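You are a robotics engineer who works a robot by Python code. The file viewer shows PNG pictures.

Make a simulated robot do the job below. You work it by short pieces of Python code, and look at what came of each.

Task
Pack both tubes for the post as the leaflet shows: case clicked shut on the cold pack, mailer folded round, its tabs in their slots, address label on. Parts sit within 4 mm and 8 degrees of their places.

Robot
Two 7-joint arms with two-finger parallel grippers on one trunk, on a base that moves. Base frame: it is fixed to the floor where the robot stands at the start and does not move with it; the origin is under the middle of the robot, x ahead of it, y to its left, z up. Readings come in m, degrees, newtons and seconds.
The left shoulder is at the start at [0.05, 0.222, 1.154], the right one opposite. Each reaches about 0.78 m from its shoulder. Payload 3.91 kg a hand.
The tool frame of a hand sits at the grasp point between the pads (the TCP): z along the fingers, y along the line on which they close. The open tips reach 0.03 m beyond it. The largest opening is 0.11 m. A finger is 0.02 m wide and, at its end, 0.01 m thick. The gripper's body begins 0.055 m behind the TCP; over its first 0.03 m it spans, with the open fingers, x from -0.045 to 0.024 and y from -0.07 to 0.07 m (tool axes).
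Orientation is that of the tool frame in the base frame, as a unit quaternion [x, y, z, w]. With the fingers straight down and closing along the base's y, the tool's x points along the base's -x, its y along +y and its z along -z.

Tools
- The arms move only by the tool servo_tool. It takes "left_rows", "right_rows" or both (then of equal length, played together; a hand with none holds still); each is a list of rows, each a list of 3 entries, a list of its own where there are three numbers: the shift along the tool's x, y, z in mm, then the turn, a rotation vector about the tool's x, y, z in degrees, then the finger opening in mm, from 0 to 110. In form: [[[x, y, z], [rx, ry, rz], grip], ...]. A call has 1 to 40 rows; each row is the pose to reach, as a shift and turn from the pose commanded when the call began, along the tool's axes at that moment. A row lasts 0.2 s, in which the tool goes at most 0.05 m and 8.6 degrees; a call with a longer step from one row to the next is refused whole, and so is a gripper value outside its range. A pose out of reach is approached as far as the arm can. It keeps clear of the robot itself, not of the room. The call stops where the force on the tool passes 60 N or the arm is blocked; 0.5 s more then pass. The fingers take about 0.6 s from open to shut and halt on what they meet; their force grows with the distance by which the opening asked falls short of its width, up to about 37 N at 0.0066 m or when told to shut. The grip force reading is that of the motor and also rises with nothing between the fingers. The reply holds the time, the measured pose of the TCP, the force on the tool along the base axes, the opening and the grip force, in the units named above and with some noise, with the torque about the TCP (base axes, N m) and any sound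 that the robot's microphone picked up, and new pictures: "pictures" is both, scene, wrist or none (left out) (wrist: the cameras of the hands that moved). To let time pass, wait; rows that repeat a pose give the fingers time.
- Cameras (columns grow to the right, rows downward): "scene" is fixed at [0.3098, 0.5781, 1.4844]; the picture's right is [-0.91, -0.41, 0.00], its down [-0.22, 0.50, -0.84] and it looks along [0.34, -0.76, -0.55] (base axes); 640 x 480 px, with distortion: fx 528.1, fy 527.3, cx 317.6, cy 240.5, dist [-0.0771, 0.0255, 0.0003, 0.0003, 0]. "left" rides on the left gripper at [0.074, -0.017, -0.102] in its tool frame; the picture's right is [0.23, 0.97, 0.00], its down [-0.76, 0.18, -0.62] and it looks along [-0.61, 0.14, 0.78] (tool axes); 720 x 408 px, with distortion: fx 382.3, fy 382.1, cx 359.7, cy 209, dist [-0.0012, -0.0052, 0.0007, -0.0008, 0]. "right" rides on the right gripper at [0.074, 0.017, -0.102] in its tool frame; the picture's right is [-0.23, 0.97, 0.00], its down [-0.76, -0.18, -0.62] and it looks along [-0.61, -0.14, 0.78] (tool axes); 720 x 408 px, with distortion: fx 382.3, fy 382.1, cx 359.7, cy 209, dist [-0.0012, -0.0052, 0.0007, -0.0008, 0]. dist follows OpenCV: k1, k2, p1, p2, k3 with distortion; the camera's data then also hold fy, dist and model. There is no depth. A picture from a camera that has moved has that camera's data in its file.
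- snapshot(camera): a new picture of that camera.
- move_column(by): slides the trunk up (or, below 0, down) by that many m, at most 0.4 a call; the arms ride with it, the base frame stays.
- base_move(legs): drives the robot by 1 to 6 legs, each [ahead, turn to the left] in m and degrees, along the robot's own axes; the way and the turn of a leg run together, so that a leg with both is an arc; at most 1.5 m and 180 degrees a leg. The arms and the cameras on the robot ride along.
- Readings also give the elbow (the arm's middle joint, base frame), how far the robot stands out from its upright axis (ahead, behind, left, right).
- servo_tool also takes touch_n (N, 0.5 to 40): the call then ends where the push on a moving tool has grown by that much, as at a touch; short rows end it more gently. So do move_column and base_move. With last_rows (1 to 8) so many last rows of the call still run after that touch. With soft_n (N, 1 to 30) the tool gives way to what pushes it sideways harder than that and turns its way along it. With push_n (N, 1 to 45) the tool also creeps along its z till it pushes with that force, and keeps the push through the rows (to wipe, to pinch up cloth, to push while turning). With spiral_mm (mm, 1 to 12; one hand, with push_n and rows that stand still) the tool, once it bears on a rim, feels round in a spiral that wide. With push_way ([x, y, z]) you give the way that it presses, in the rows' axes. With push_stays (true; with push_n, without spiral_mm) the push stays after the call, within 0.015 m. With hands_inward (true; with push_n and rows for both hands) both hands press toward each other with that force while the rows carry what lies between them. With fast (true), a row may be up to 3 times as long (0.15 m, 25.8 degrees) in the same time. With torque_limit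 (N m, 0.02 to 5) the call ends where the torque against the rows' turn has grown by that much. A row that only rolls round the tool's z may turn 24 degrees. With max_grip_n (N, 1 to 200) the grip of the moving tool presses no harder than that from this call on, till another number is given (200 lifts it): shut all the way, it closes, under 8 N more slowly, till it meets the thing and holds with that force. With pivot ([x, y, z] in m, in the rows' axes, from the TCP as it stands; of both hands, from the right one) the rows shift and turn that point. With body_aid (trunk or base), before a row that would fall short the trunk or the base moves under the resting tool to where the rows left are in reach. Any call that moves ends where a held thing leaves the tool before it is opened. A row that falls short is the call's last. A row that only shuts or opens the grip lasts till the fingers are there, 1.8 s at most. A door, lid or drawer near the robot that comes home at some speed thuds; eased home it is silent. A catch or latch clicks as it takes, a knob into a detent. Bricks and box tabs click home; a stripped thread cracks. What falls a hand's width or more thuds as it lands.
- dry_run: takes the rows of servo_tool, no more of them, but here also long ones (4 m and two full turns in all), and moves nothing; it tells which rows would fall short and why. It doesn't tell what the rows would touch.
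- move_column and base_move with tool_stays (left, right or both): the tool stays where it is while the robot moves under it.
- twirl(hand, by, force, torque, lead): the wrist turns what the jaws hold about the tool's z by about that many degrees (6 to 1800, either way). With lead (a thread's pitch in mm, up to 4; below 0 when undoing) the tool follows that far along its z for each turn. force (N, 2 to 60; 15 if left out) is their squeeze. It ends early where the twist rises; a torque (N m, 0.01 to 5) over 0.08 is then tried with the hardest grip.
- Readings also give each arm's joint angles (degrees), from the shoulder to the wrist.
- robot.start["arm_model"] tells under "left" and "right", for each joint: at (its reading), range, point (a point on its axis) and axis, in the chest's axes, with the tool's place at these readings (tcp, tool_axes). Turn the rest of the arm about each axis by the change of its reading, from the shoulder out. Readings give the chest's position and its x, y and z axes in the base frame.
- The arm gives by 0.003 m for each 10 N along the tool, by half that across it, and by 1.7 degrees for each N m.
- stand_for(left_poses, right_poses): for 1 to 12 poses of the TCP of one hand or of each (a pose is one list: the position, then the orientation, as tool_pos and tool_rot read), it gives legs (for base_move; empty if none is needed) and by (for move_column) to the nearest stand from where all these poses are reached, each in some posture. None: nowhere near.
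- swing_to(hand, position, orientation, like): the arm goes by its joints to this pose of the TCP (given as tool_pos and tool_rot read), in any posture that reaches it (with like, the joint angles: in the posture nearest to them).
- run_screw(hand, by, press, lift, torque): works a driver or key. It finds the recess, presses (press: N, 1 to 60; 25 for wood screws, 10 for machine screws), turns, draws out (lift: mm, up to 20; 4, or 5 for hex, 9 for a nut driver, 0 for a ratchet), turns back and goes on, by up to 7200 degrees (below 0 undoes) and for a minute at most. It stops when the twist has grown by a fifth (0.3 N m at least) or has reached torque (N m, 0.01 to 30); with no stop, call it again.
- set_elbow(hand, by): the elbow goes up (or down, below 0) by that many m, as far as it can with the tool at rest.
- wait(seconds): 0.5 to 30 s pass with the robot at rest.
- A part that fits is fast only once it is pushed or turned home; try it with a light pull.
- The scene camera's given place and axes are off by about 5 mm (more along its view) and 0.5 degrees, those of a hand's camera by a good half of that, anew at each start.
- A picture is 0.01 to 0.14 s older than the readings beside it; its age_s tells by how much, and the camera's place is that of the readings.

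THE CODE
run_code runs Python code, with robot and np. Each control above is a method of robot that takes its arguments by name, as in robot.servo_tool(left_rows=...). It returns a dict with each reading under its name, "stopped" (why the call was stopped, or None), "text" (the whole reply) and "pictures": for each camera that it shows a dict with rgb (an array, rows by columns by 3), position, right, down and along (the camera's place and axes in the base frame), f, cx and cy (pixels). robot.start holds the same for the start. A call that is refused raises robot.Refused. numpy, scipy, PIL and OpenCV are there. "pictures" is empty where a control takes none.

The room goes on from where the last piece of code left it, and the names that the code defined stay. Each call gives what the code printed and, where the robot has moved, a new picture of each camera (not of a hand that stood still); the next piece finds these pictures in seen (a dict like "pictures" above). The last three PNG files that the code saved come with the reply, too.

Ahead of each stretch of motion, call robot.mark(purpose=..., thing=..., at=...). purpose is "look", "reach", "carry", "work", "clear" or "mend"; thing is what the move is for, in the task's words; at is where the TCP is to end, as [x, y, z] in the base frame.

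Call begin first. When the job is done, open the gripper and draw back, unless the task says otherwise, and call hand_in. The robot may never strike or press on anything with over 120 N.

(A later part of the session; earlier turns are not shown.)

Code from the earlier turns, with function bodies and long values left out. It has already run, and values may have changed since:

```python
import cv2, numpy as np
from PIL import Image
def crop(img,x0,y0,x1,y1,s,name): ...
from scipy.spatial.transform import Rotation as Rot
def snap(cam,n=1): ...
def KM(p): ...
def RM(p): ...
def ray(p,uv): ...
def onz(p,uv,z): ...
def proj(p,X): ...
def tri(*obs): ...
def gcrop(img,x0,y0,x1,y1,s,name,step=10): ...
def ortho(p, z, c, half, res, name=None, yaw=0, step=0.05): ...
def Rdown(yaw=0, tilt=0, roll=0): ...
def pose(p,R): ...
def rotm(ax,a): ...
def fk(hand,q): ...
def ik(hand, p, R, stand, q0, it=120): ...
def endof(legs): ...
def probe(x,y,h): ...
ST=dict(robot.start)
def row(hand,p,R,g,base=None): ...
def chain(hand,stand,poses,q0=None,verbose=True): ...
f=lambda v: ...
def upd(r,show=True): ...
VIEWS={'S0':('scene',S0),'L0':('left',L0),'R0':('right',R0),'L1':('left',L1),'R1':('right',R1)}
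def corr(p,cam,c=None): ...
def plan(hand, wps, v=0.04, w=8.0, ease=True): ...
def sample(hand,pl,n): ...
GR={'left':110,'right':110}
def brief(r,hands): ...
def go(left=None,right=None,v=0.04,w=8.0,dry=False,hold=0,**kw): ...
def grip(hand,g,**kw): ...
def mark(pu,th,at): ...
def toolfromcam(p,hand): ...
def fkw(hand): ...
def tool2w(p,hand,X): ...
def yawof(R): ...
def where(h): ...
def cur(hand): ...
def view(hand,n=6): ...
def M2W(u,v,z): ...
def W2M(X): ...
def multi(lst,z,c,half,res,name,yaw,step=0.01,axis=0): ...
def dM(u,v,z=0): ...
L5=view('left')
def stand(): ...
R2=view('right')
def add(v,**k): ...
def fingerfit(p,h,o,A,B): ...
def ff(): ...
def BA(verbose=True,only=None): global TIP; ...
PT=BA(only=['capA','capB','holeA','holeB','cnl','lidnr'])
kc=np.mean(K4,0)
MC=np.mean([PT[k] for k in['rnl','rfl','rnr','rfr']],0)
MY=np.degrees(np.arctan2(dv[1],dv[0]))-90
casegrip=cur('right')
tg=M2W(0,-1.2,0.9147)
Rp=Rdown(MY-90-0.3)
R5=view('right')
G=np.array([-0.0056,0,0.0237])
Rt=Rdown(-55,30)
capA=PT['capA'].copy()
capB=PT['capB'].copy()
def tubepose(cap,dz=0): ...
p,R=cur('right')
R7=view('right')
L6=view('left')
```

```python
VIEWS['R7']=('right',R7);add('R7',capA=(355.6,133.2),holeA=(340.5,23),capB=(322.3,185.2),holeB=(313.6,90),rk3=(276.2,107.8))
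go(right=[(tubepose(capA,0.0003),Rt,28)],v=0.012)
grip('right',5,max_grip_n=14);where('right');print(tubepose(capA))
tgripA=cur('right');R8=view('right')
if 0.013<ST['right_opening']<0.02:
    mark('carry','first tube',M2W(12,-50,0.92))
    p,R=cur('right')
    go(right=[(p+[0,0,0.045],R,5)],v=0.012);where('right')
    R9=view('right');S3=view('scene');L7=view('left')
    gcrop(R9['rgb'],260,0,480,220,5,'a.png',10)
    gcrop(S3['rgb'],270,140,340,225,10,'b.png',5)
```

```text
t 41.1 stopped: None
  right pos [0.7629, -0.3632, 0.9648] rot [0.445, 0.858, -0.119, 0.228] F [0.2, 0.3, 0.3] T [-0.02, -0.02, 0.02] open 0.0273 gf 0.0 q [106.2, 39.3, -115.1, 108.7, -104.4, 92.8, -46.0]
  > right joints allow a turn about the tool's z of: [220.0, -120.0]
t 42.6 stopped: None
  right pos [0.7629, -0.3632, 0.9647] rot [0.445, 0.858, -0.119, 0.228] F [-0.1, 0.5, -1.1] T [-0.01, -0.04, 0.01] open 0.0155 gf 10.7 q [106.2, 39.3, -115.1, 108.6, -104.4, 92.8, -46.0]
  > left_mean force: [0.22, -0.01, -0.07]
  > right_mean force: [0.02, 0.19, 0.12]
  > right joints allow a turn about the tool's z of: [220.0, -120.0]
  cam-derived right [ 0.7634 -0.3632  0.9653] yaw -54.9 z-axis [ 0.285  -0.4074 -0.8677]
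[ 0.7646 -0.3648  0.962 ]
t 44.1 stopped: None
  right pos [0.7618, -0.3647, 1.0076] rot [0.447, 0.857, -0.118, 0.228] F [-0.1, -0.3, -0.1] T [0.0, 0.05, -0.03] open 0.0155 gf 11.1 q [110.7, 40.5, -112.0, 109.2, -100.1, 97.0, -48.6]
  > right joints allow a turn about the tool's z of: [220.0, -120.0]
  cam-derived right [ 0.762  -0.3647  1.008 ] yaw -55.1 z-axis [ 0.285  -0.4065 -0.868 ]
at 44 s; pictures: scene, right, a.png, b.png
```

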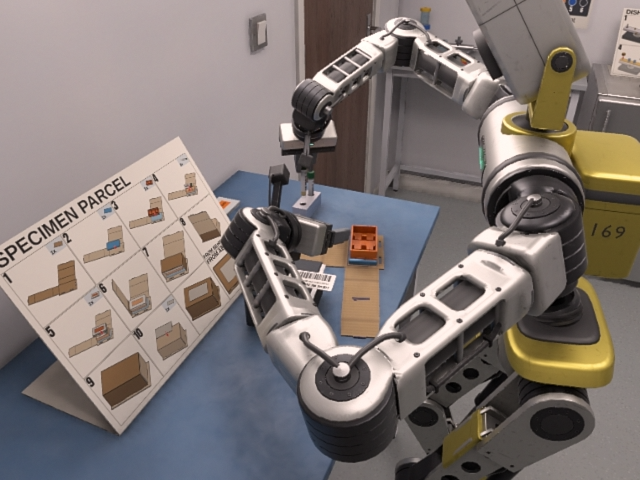

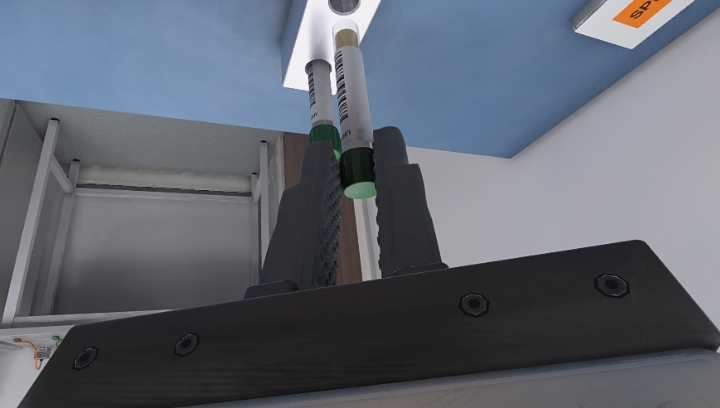

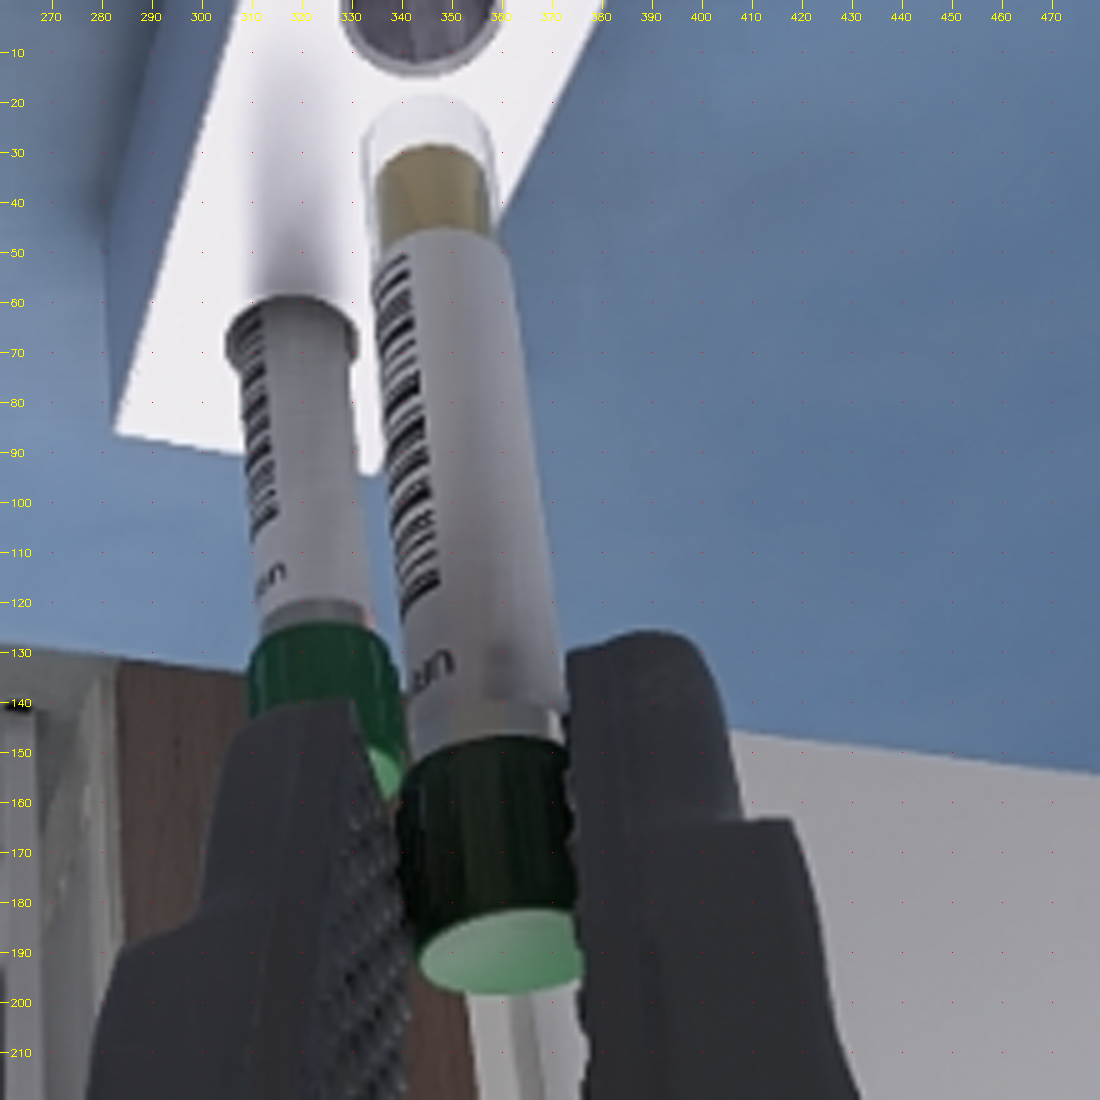

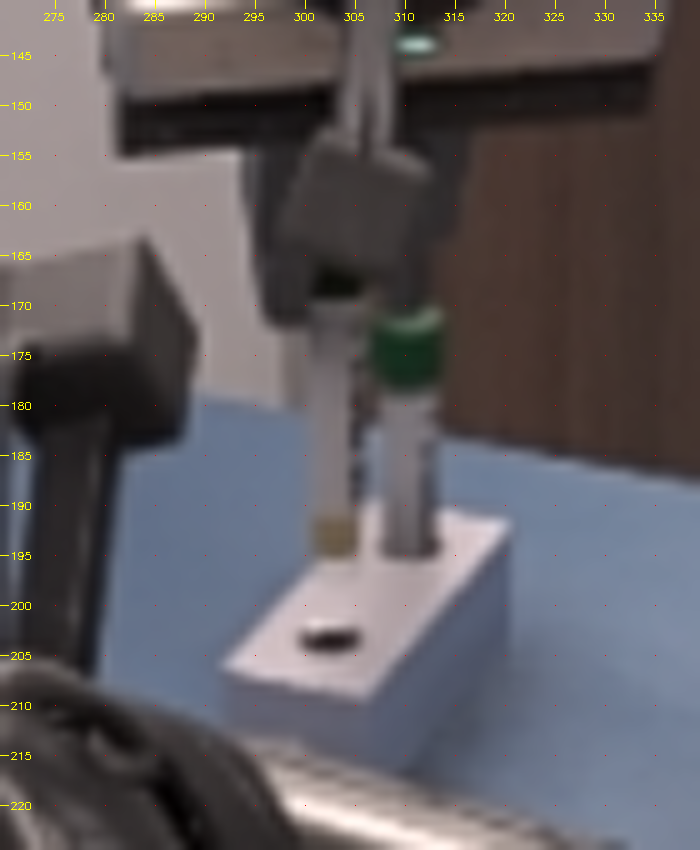

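```python
def toolplane(p,h,uv,y=0):
    pc=corr(p,h);t,R=toolfromcam(p,h);o=R.inv().apply(pc['position']-t);d=R.inv().apply(ray(pc,uv));return o,d
capT=tgripA[1].inv().apply(capA-tgripA[0]);axT=tgripA[1].inv().apply([0,0,-1]);print(capT,axT)
pc=corr(R9,'right')
def circ(c,ax,r,n=48):
    a=np.cross(ax,[0.3,0.5,0.8]);a/=np.linalg.norm(a);b=np.cross(ax,a);t=np.linspace(0,2*np.pi,n)[:,None];return c+r*(np.cos(t)*a+np.sin(t)*b)
def overlay(p,h,curves,box,s,name):
    x0,y0,x1,y1=box;c=cv2.resize(p['rgb'][y0:y1,x0:x1],None,fx=s,fy=s,interpolation=cv2.INTER_CUBIC).copy()
    for cu in curves:
        uv=(proj(corr(p,h),cu)-[x0,y0]+.5)*s
        cv2.polylines(c,[np.round(uv*16).astype(np.int32)],False,(255,0,255),1,cv2.LINE_AA,4)
    Image.fromarray(c).save(name)
cs=[tool2w(R9,'right',circ(capT+axT*l,axT,r)) for l,r in[(0,0.0078),(0.0155,0.008),(0.088,0.0065),(0.084,0.0065)]]
overlay(R9,'right',cs,(300,0,420,210),6,'a.png')
overlay(S3,'scene',cs,(280,160,330,215),14,'b.png')
gcrop(L7['rgb'],90,0,250,60,6,'c.png')
```

```text
[-0.0097 -0.      0.0206] [0.4971 0.0014 0.8677]
at 44 s; pictures: a.png, b.png, c.png
```

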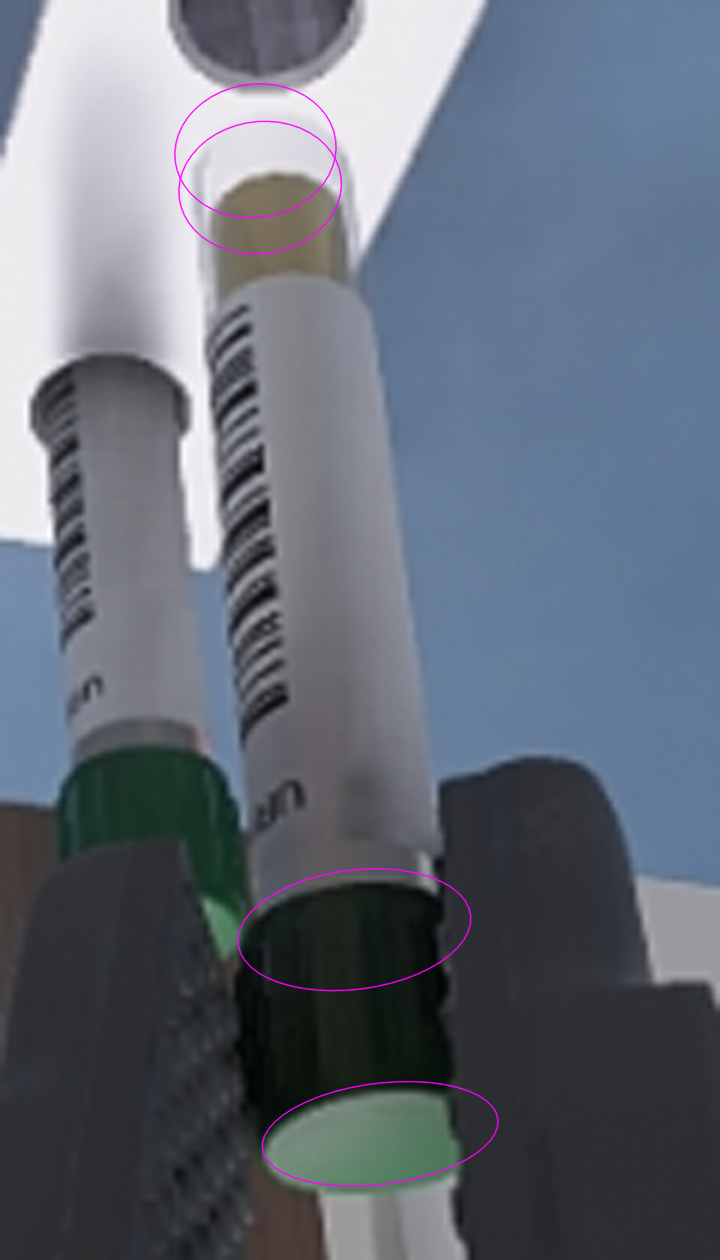

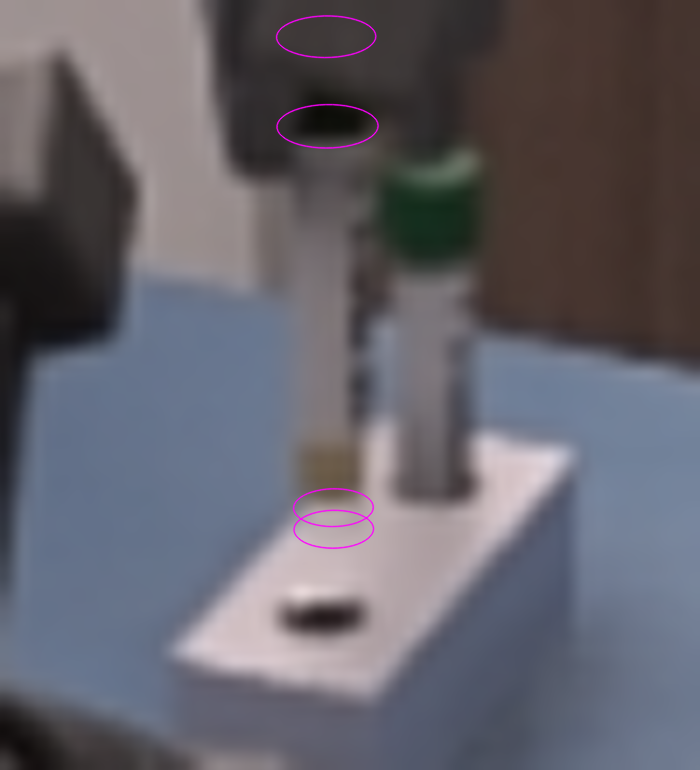

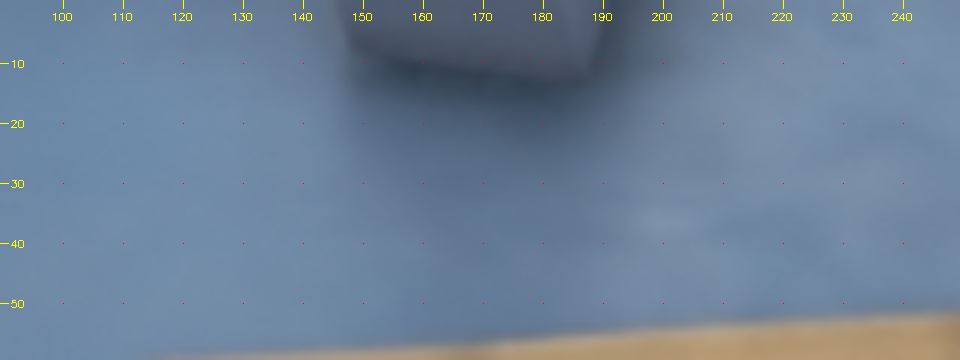

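```python
capT=np.array([-0.0100,0,0.0201]);axT=np.array([0.497,0.016,0.8675]);axT/=np.linalg.norm(axT);LT=0.0855
CU,CV,CYAW,RIM=-1.4,-1.0,0.0,0.896
def laypose(side,dz=0,slope=9.5):
    a=np.degrees(np.arctan2(axT[0],axT[2]))
    R=Rdown(MY+CYAW-90,-(90-a-slope));d=R.apply(axT);R=Rot.from_euler('z',MY+CYAW+90-np.degrees(np.arctan2(d[1],d[0])),degrees=True)*R
    p=M2W(CU+side*12.8,CV+42.7,0)-R.apply(capT+axT*LT)
    p[2]=RIM+0.001+dz-R.apply([-0.0086,0,TIP])[2]
    return p,R
p1,Rl=laypose(1,0.014);print(W2M(p1),W2M(p1+Rl.apply(capT+axT*LT)))
mark('carry','first tube',laypose(1)[0])
p,R=cur('right')
go(right=[(p+[-0.03,0.005,0.008],Rdown(-57,20),5),(p1+[0.025,-0.005,0.04],Rdown(-69,-38),5),(p1,Rl,5)],w=7)
def rect(u,v,hu,hv,z,yaw=0):
    c,s=np.cos(np.radians(yaw)),np.sin(np.radians(yaw))
    return np.array([M2W(u+c*a*hu-s*b*hv,v+s*a*hu+c*b*hv,z) for a,b in[(1,1),(1,-1),(-1,-1),(-1,1),(1,1)]])
def tubecheck():
    global Rv,Lv
    Rv=view('right');Lv=view('left');p,R=cur('right')
    print('TCP',W2M(p),'cap',W2M(p+R.apply(capT)),'bottom',W2M(p+R.apply(capT+axT*LT)),'corner',W2M(p+R.apply([-0.0086,0,TIP])))
    cs=[p+R.apply(circ(capT+axT*l,axT,r)) for l,r in[(0,0.0078),(0.0155,0.008),(LT,0.0065)]]+[rect(CU,CV,27,48,RIM,CYAW),rect(CU,CV,24,45,RIM,CYAW)]
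    overlay(Rv,'right',cs,(210,0,450,220),5,'a.png');overlay(Lv,'left',cs,(290,0,420,140),7,'b.png')
tubecheck()
```

```text
[ 11.5 -51.8 935.8] [ 11.4  41.7 901.3]
t 47.3 stopped: None
  right pos [0.625, -0.3363, 0.9354] rot [0.522, 0.738, 0.246, -0.348] F [0.6, 0.3, -0.2] T [-0.01, 0.02, 0.01] open 0.0155 gf 11.2 q [81.7, 77.3, -101.5, 118.8, -48.9, 53.3, -80.5]
  > right joints allow a turn about the tool's z of: [260.0, -90.0]
TCP [ 14.  -52.6 934.9] cap [ 13.8 -43.5 914.3] bottom [ 14.1  40.8 899.9] corner [ 13.7 -35.9 909.9]
at 47 s; pictures: scene, right, a.png, b.png
```

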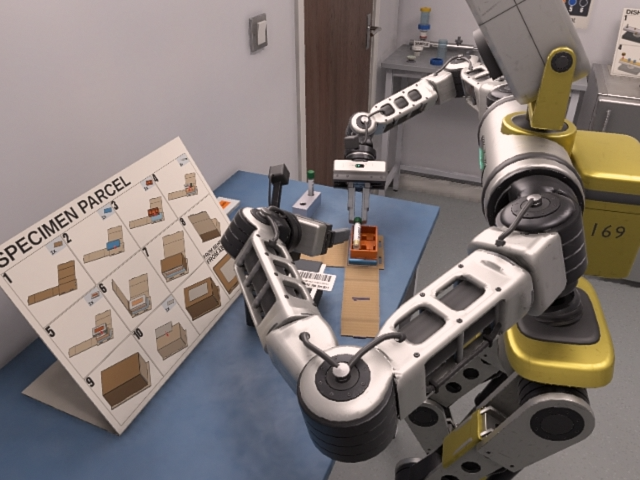

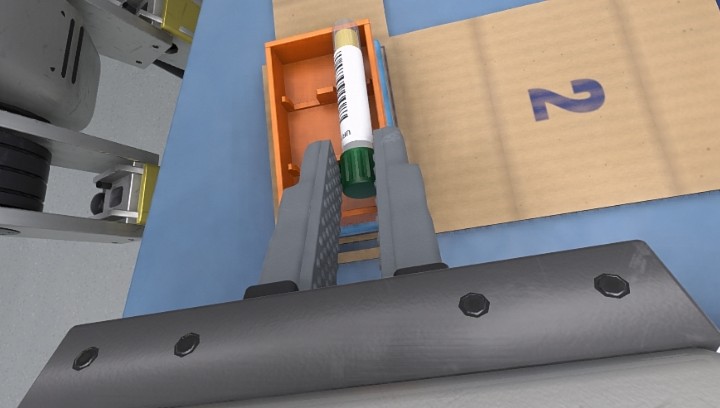

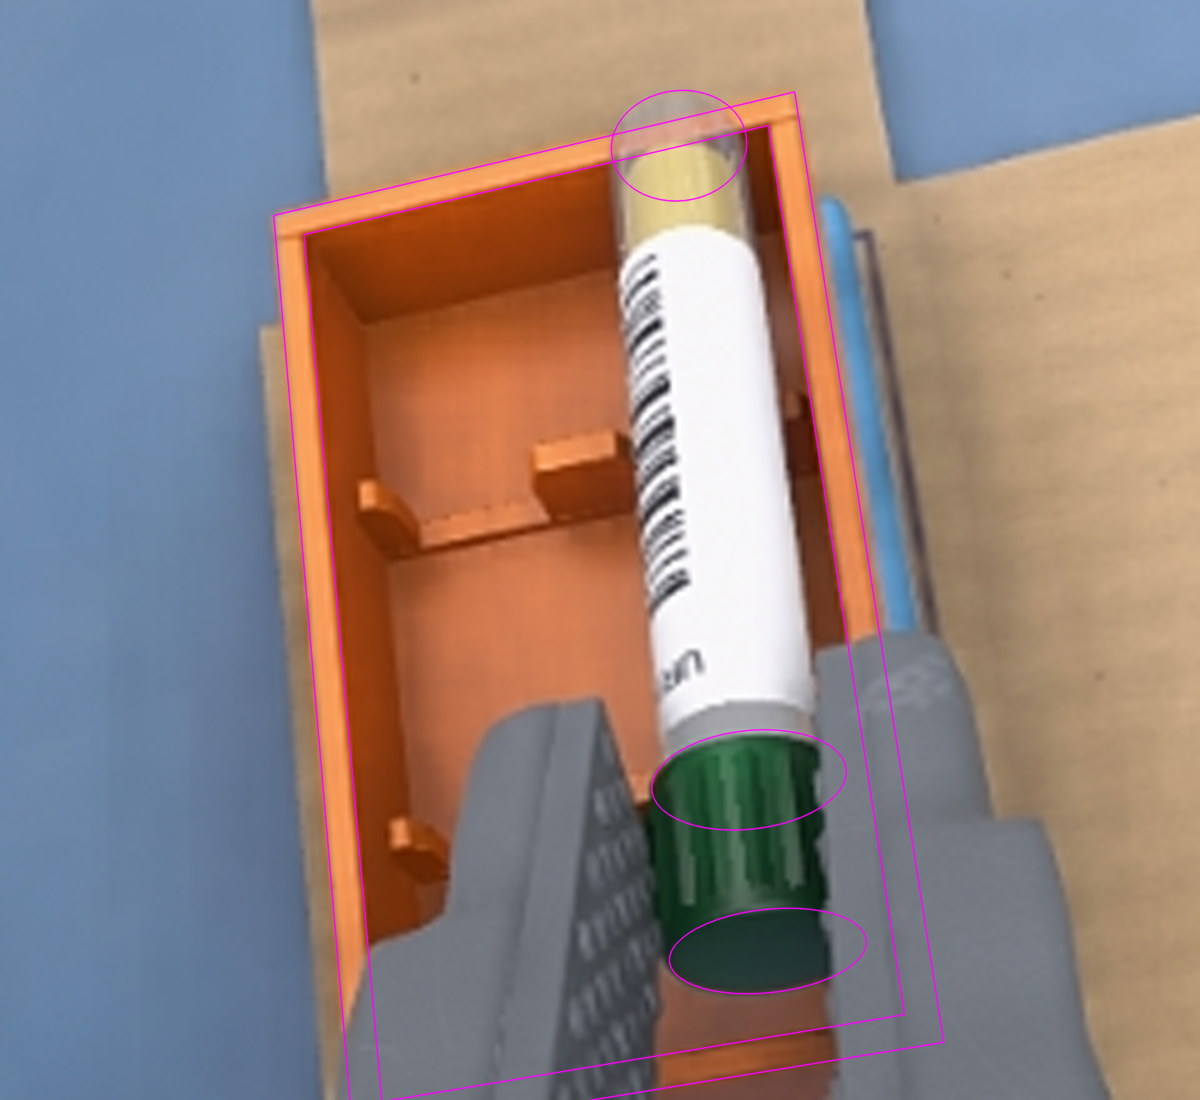

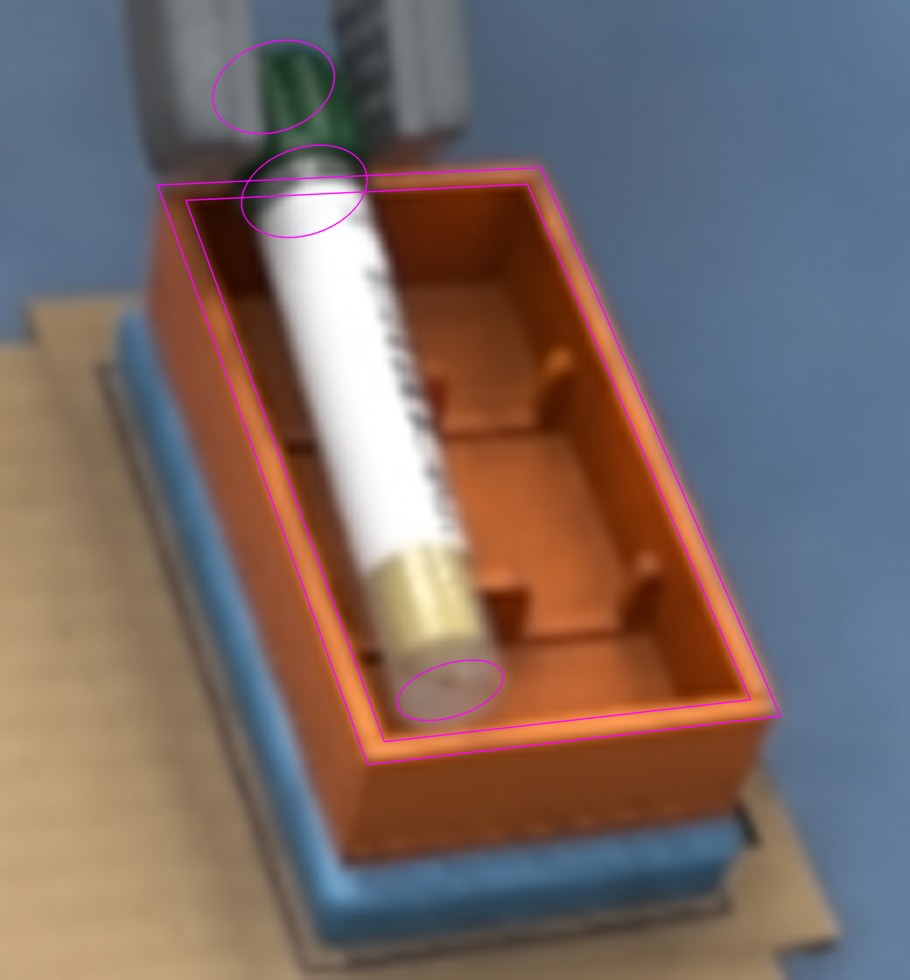

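```python
p,R=cur('right')
go(right=[(p+dM(-2.6,0.3,-2.5),R,5),(p+dM(-2.6,0.5,-8),R,5)],v=0.003,touch_n=2)
tubecheck()
```

```text
t 48.8 stopped: None
  right pos [0.6214, -0.336, 0.9262] rot [0.519, 0.74, 0.245, -0.35] F [0.6, 0.3, 0.1] T [-0.02, 0.0, -0.01] open 0.0155 gf 11.0 q [80.5, 77.0, -101.8, 118.7, -49.2, 52.6, -81.8]
  > right joints allow a turn about the tool's z of: [260.0, -90.0]
TCP [ 10.5 -51.7 926.1] cap [ 10.3 -42.5 905.6] bottom [  9.8  41.8 891.2] corner [ 10.1 -35.  901.2]
at 49 s; pictures: scene, right, a.png, b.png
```

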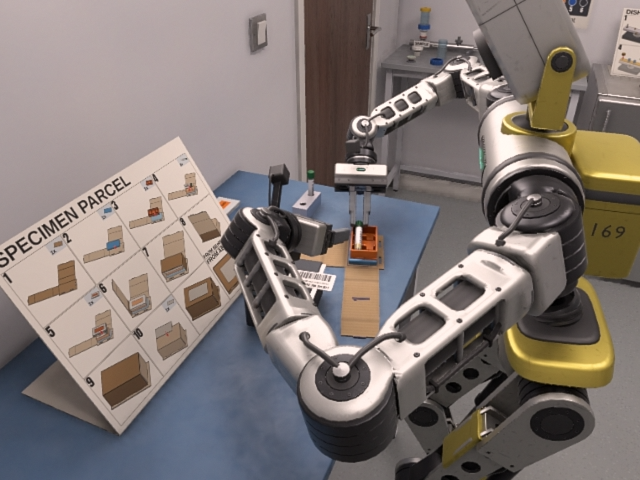

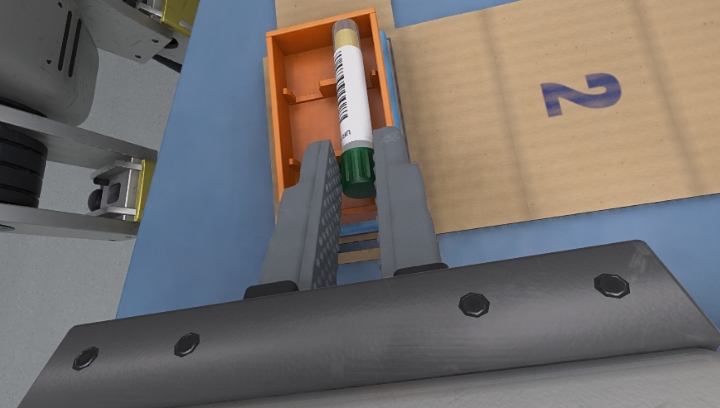

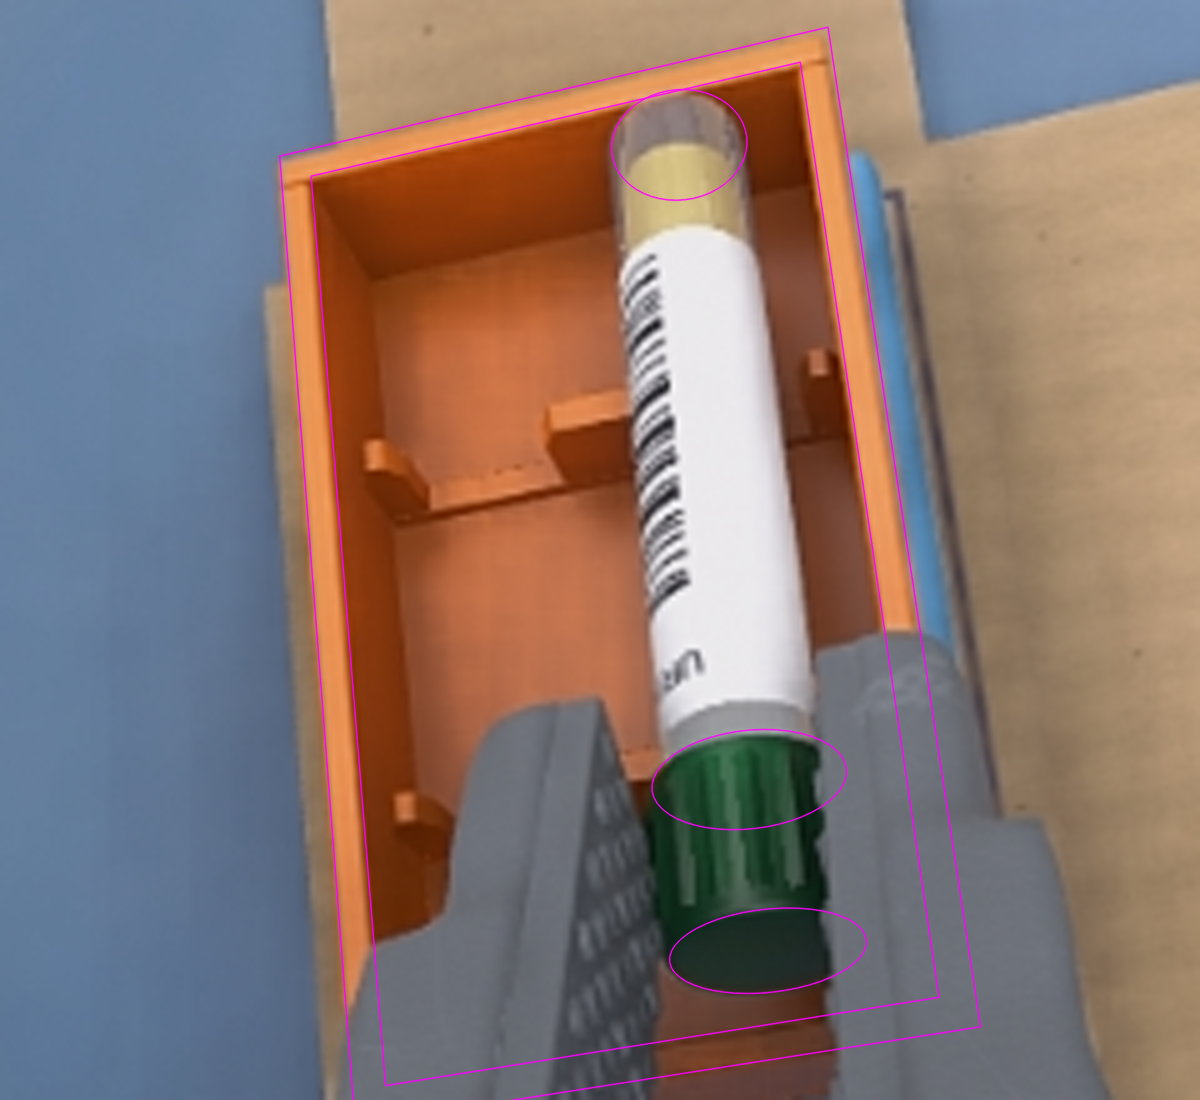

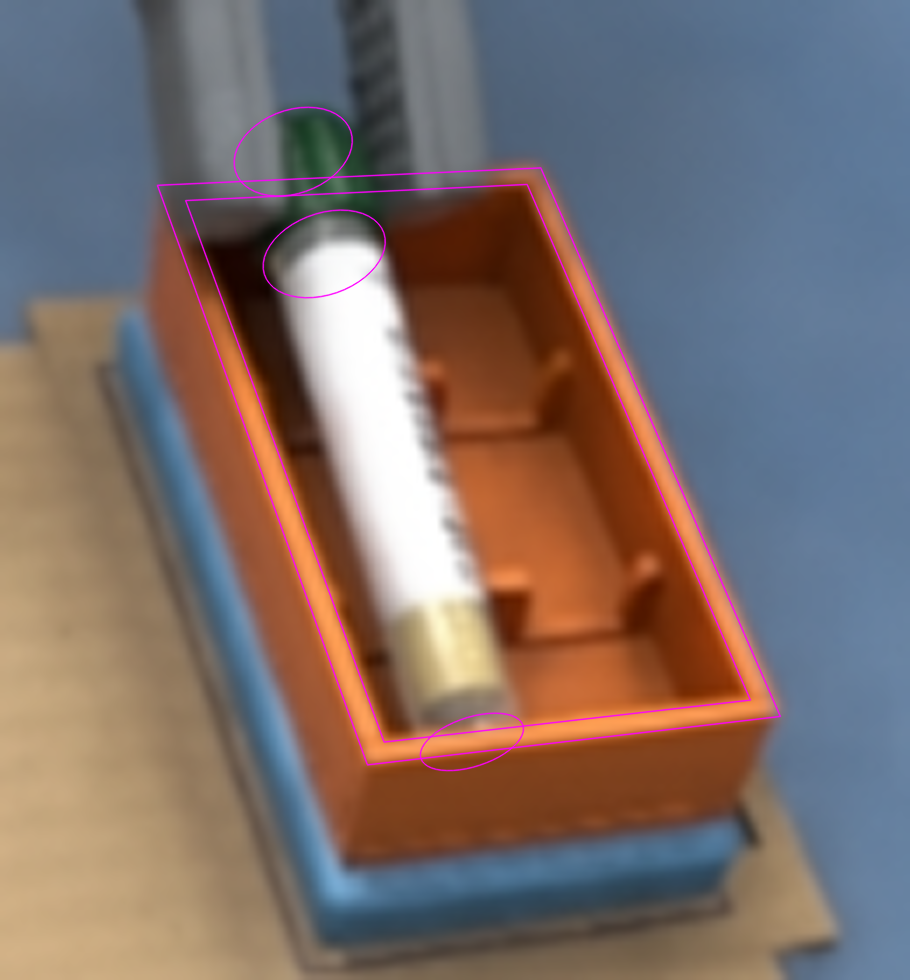

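```python
p,R=cur('right')
go(right=[(p+dM(1.1,-0.4,-1.5),R,5),(p+dM(1.1,-0.4,-4.0),R,5)],v=0.002,touch_n=2)
p,R=cur('right');print('cap',W2M(p+R.apply(capT)),'bottom',W2M(p+R.apply(capT+axT*LT)))
b=W2M(p+R.apply(capT+axT*LT))
if abs(b[0]-11.4)<1.5 and 40.3<b[1]<43.3:
    mark('clear','first tube',p)
    grip('right',19.5)
tubecheck()
```

```text
t 50.2 stopped: None
  right pos [0.6231, -0.336, 0.9242] rot [0.522, 0.739, 0.246, -0.348] F [0.0, 0.3, 0.7] T [0.01, -0.01, 0.01] open 0.0155 gf 10.9 q [79.9, 76.8, -101.9, 118.2, -49.2, 52.1, -82.1]
  > right joints allow a turn about the tool's z of: [260.0, -90.0]
cap [ 11.9 -42.6 903.2] bottom [ 11.9  41.7 888.9]
t 50.8 stopped: None
  right pos [0.6231, -0.3359, 0.9242] rot [0.521, 0.739, 0.246, -0.349] F [0.2, -0.1, -0.2] T [-0.02, 0.0, -0.02] open 0.0195 gf 0.2 q [79.9, 76.8, -101.9, 118.2, -49.2, 52.1, -82.1]
  > left_mean force: [-0.06, -0.11, 0.25]
  > right_mean force: [-0.02, 0.07, 0.17]
  > right joints allow a turn about the tool's z of: [260.0, -90.0]
TCP [ 12.  -51.7 923.7] cap [ 11.9 -42.5 903.3] bottom [ 11.8  41.8 889. ] corner [ 11.7 -34.9 898.9]
at 51 s; pictures: scene, right, a.png, b.png
```

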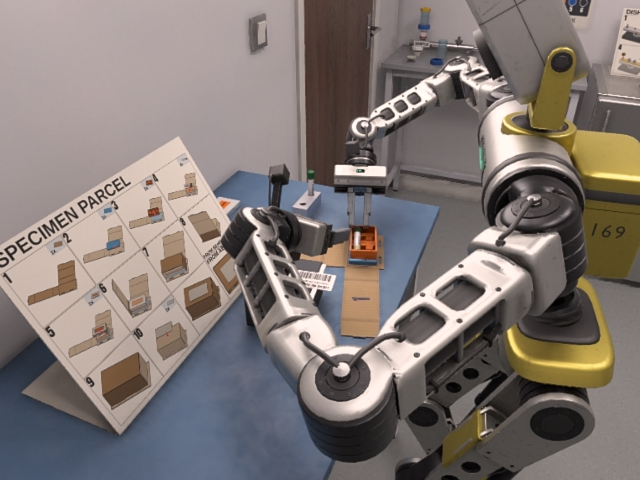

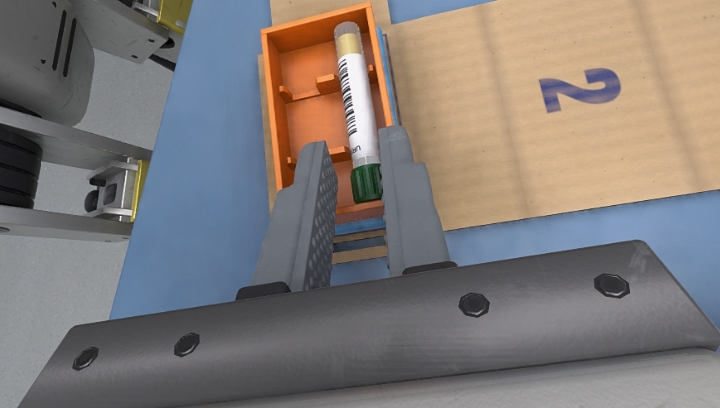

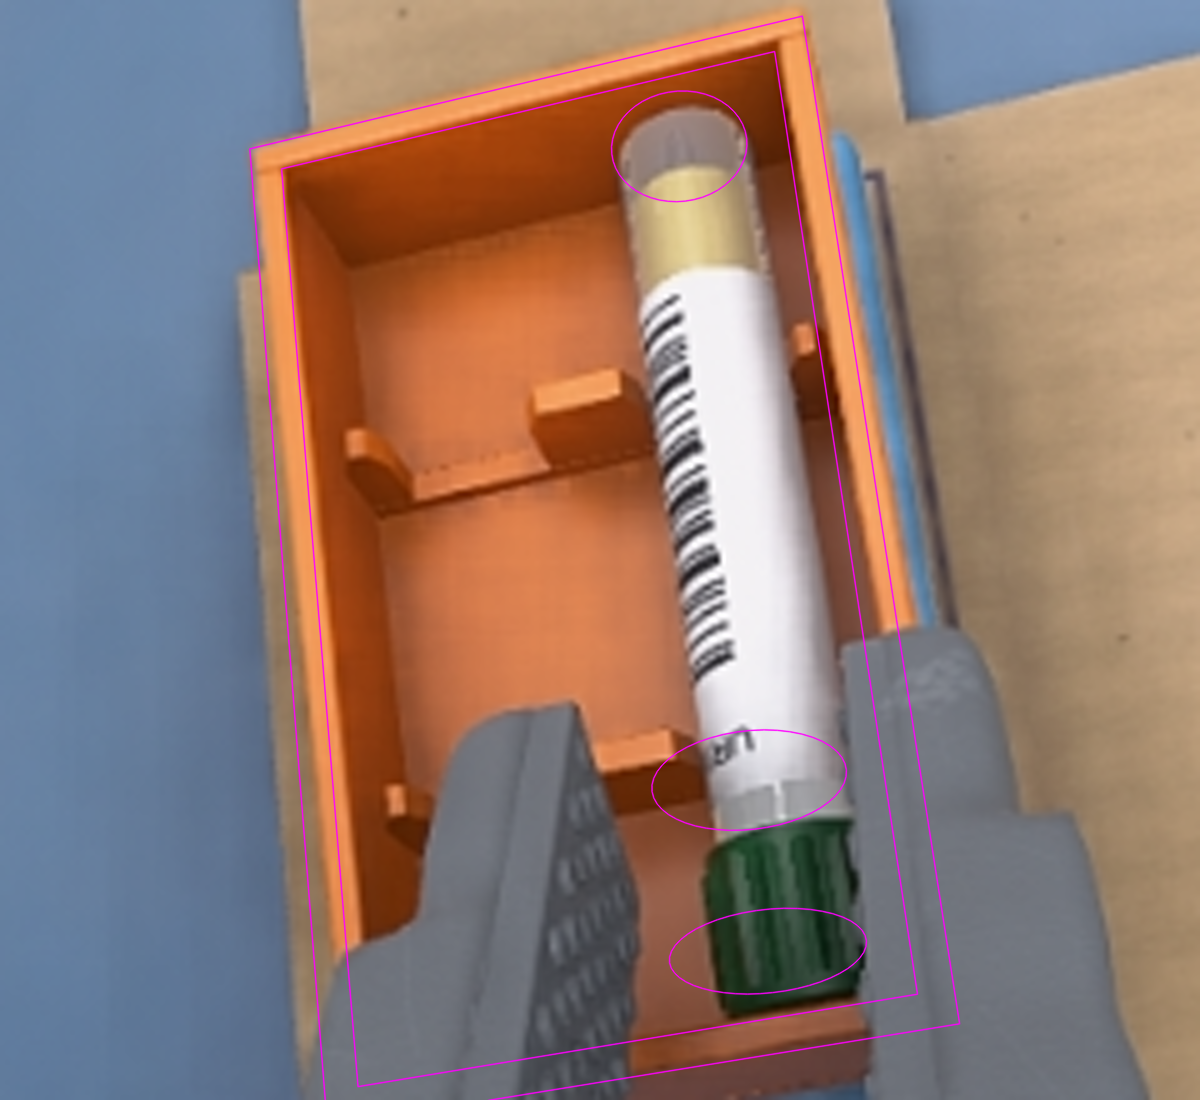

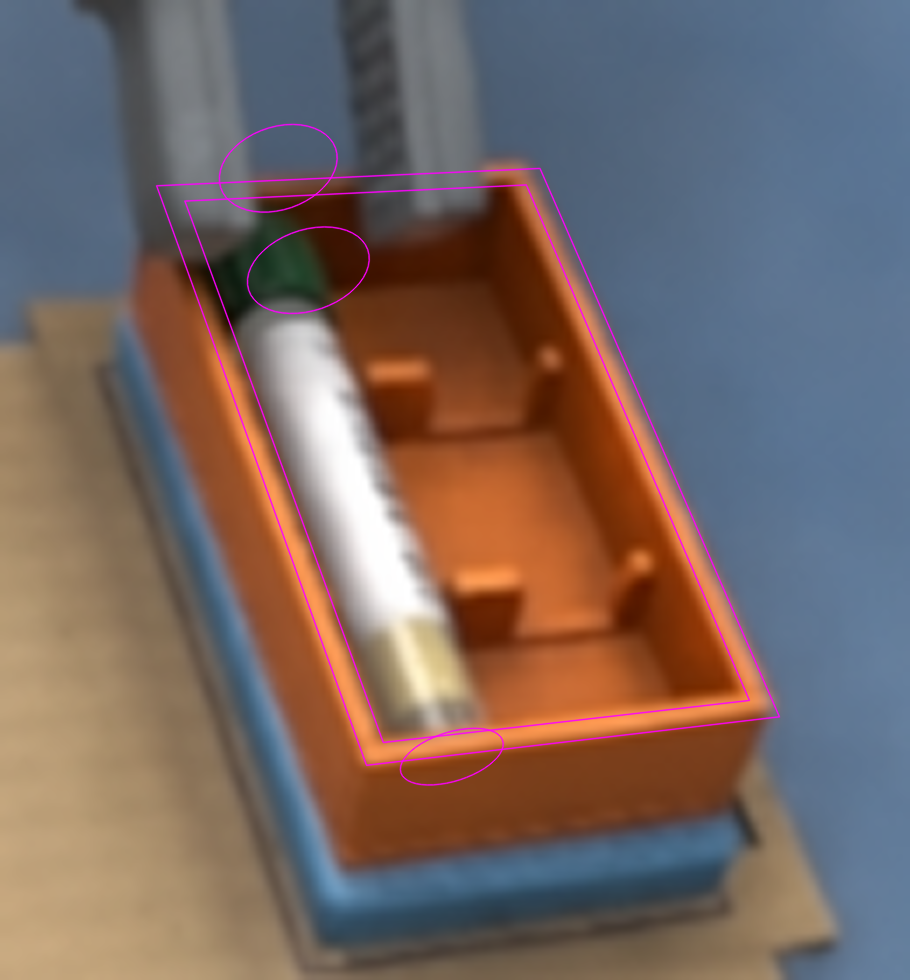

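```python
multi([(Rv,'right'),(Lv,'left')],RIM,MC,(0.04,0.06),0.00013,'a.png',MY,0.01)
Rt=Rdown(-55,30)
mark('reach','second tube',tubepose(capB))
p,R=cur('right')
go(right=[(p+[0,0,0.02],R,22),(p+[0.04,-0.02,0.06],Rdown(-68,-32),26),(tubepose(capB,0.04)+[-0.02,0.012,0],Rdown(-56,26),30),(tubepose(capB,0.022),Rt,30),(tubepose(capB,0.0),Rt,30)])
where('right');print(tubepose(capB));R10=view('right')
overlay(R10,'right',[circ(capB,np.array([0,0,1.]),0.0078),circ(PT['holeB'],np.array([0,0,1.]),0.0078)],(280,0,440,220),5,'b.png')
```

```text
t 53.8 stopped: None
  right pos [0.7655, -0.4117, 0.9616] rot [0.444, 0.858, -0.12, 0.231] F [0.5, -0.3, -0.9] T [-0.04, 0.01, -0.01] open 0.0293 gf 0.1 q [104.9, 48.8, -114.1, 111.9, -109.4, 93.2, -51.5]
  > right joints allow a turn about the tool's z of: [230.0, -120.0]
  cam-derived right [ 0.7663 -0.4116  0.962 ] yaw -54.8 z-axis [ 0.2889 -0.4104 -0.8649]
[ 0.7662 -0.4126  0.962 ]
at 54 s; pictures: scene, right, a.png, b.png
```

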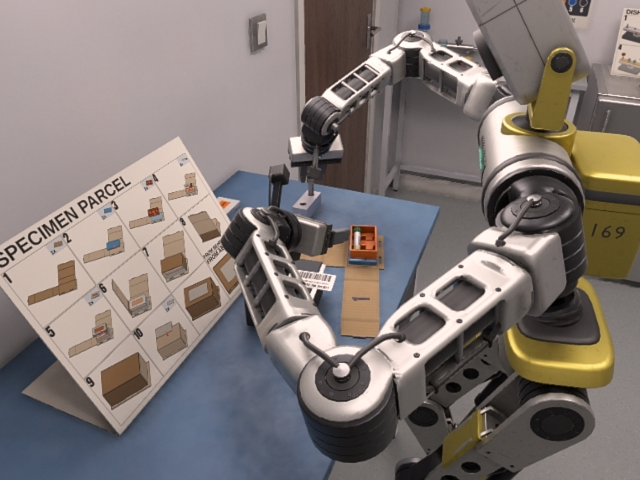

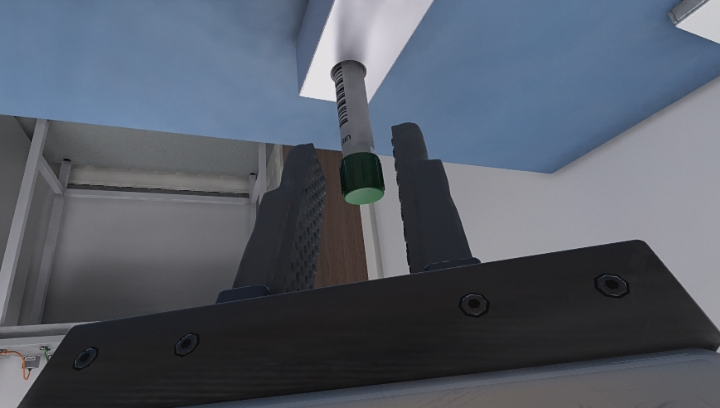

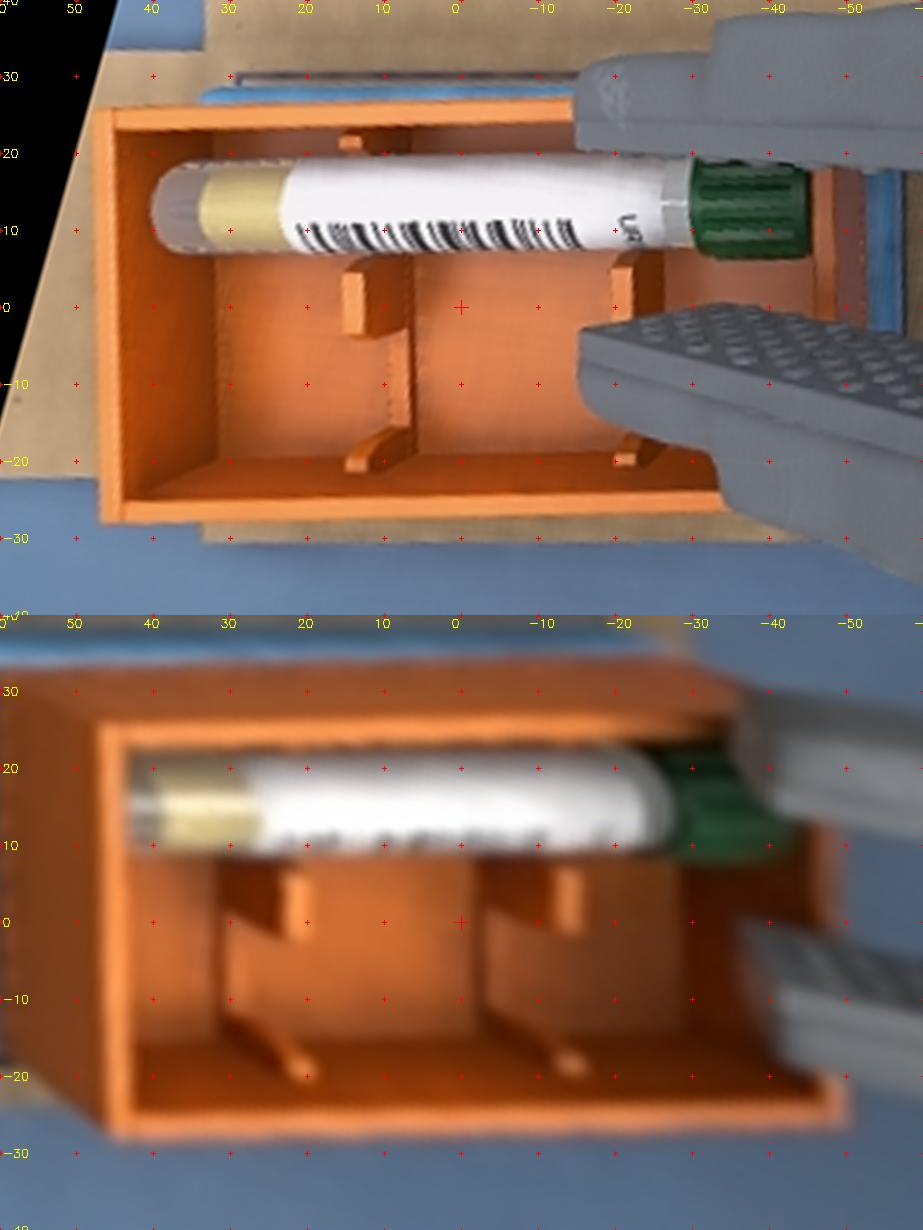

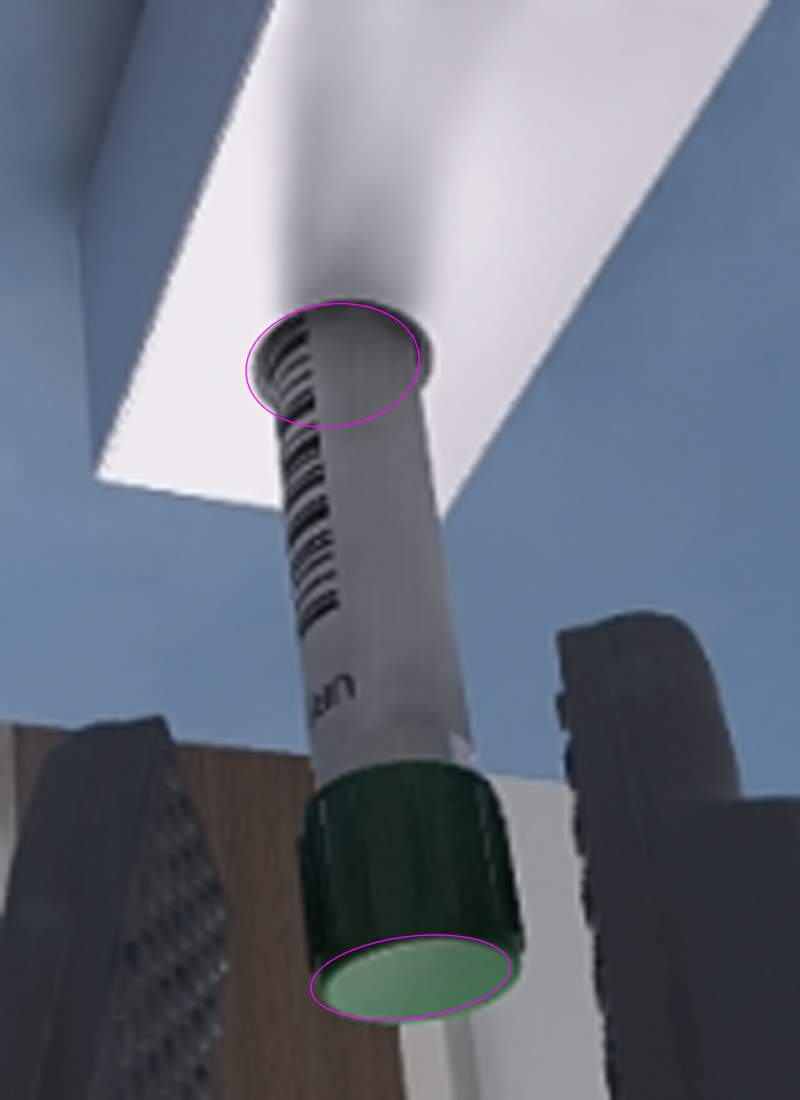

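```python
CU,CV,CYAW=-0.1,-0.9,1.3
r=robot.servo_tool(right_rows=[[[0,1.0,0],[0,0,0],22],[[0,1.0,0],[0,0,0],5]],max_grip_n=14);upd(r,False);GR['right']=5;brief(r,['right'])
p,R=cur('right');capT=R.inv().apply(capB-p);capT[1]=0;axT=R.inv().apply([0,0,-1]);print(capT,axT)
if 0.013<ST['right_opening']<0.02:
    p1,Rl=laypose(-1,0.016,11)
    mark('carry','second tube',laypose(-1,0.002,11)[0])
    go(right=[(p+[0,0,0.047],R,5),(p+[-0.03,0.01,0.055],Rdown(-57,20),5),(p1+[0.025,-0.005,0.04],Rdown(-68,-37),5),(p1,Rl,5)],w=7,v=0.02)
    tubecheck()
```

```text
t 55.6 stopped: None
  right pos [0.7668, -0.4111, 0.9603] rot [0.444, 0.857, -0.12, 0.23] F [0.6, 1.0, 0.1] T [0.03, -0.01, -0.01] open 0.0153 gf 10.6 q [104.7, 48.6, -114.1, 111.5, -109.5, 93.0, -51.6]
  > right joints allow a turn about the tool's z of: [230.0, -120.0]
[-0.0104  0.      0.016 ] [0.5021 0.0015 0.8648]
t 59.3 stopped: None
  right pos [0.5994, -0.3386, 0.9381] rot [0.524, 0.743, 0.238, -0.34] F [-0.2, -0.6, -0.7] T [-0.01, -0.01, 0.03] open 0.0153 gf 11.5 q [83.8, 81.0, -103.1, 125.1, -52.5, 52.7, -76.7]
  > right joints allow a turn about the tool's z of: [250.0, -90.0]
TCP [-11.4 -47.4 938.4] cap [-11.5 -42.1 920. ] bottom [-13.   41.9 904. ] corner [-11.8 -31.3 913. ]
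at 59 s; pictures: scene, right, a.png, b.png
```

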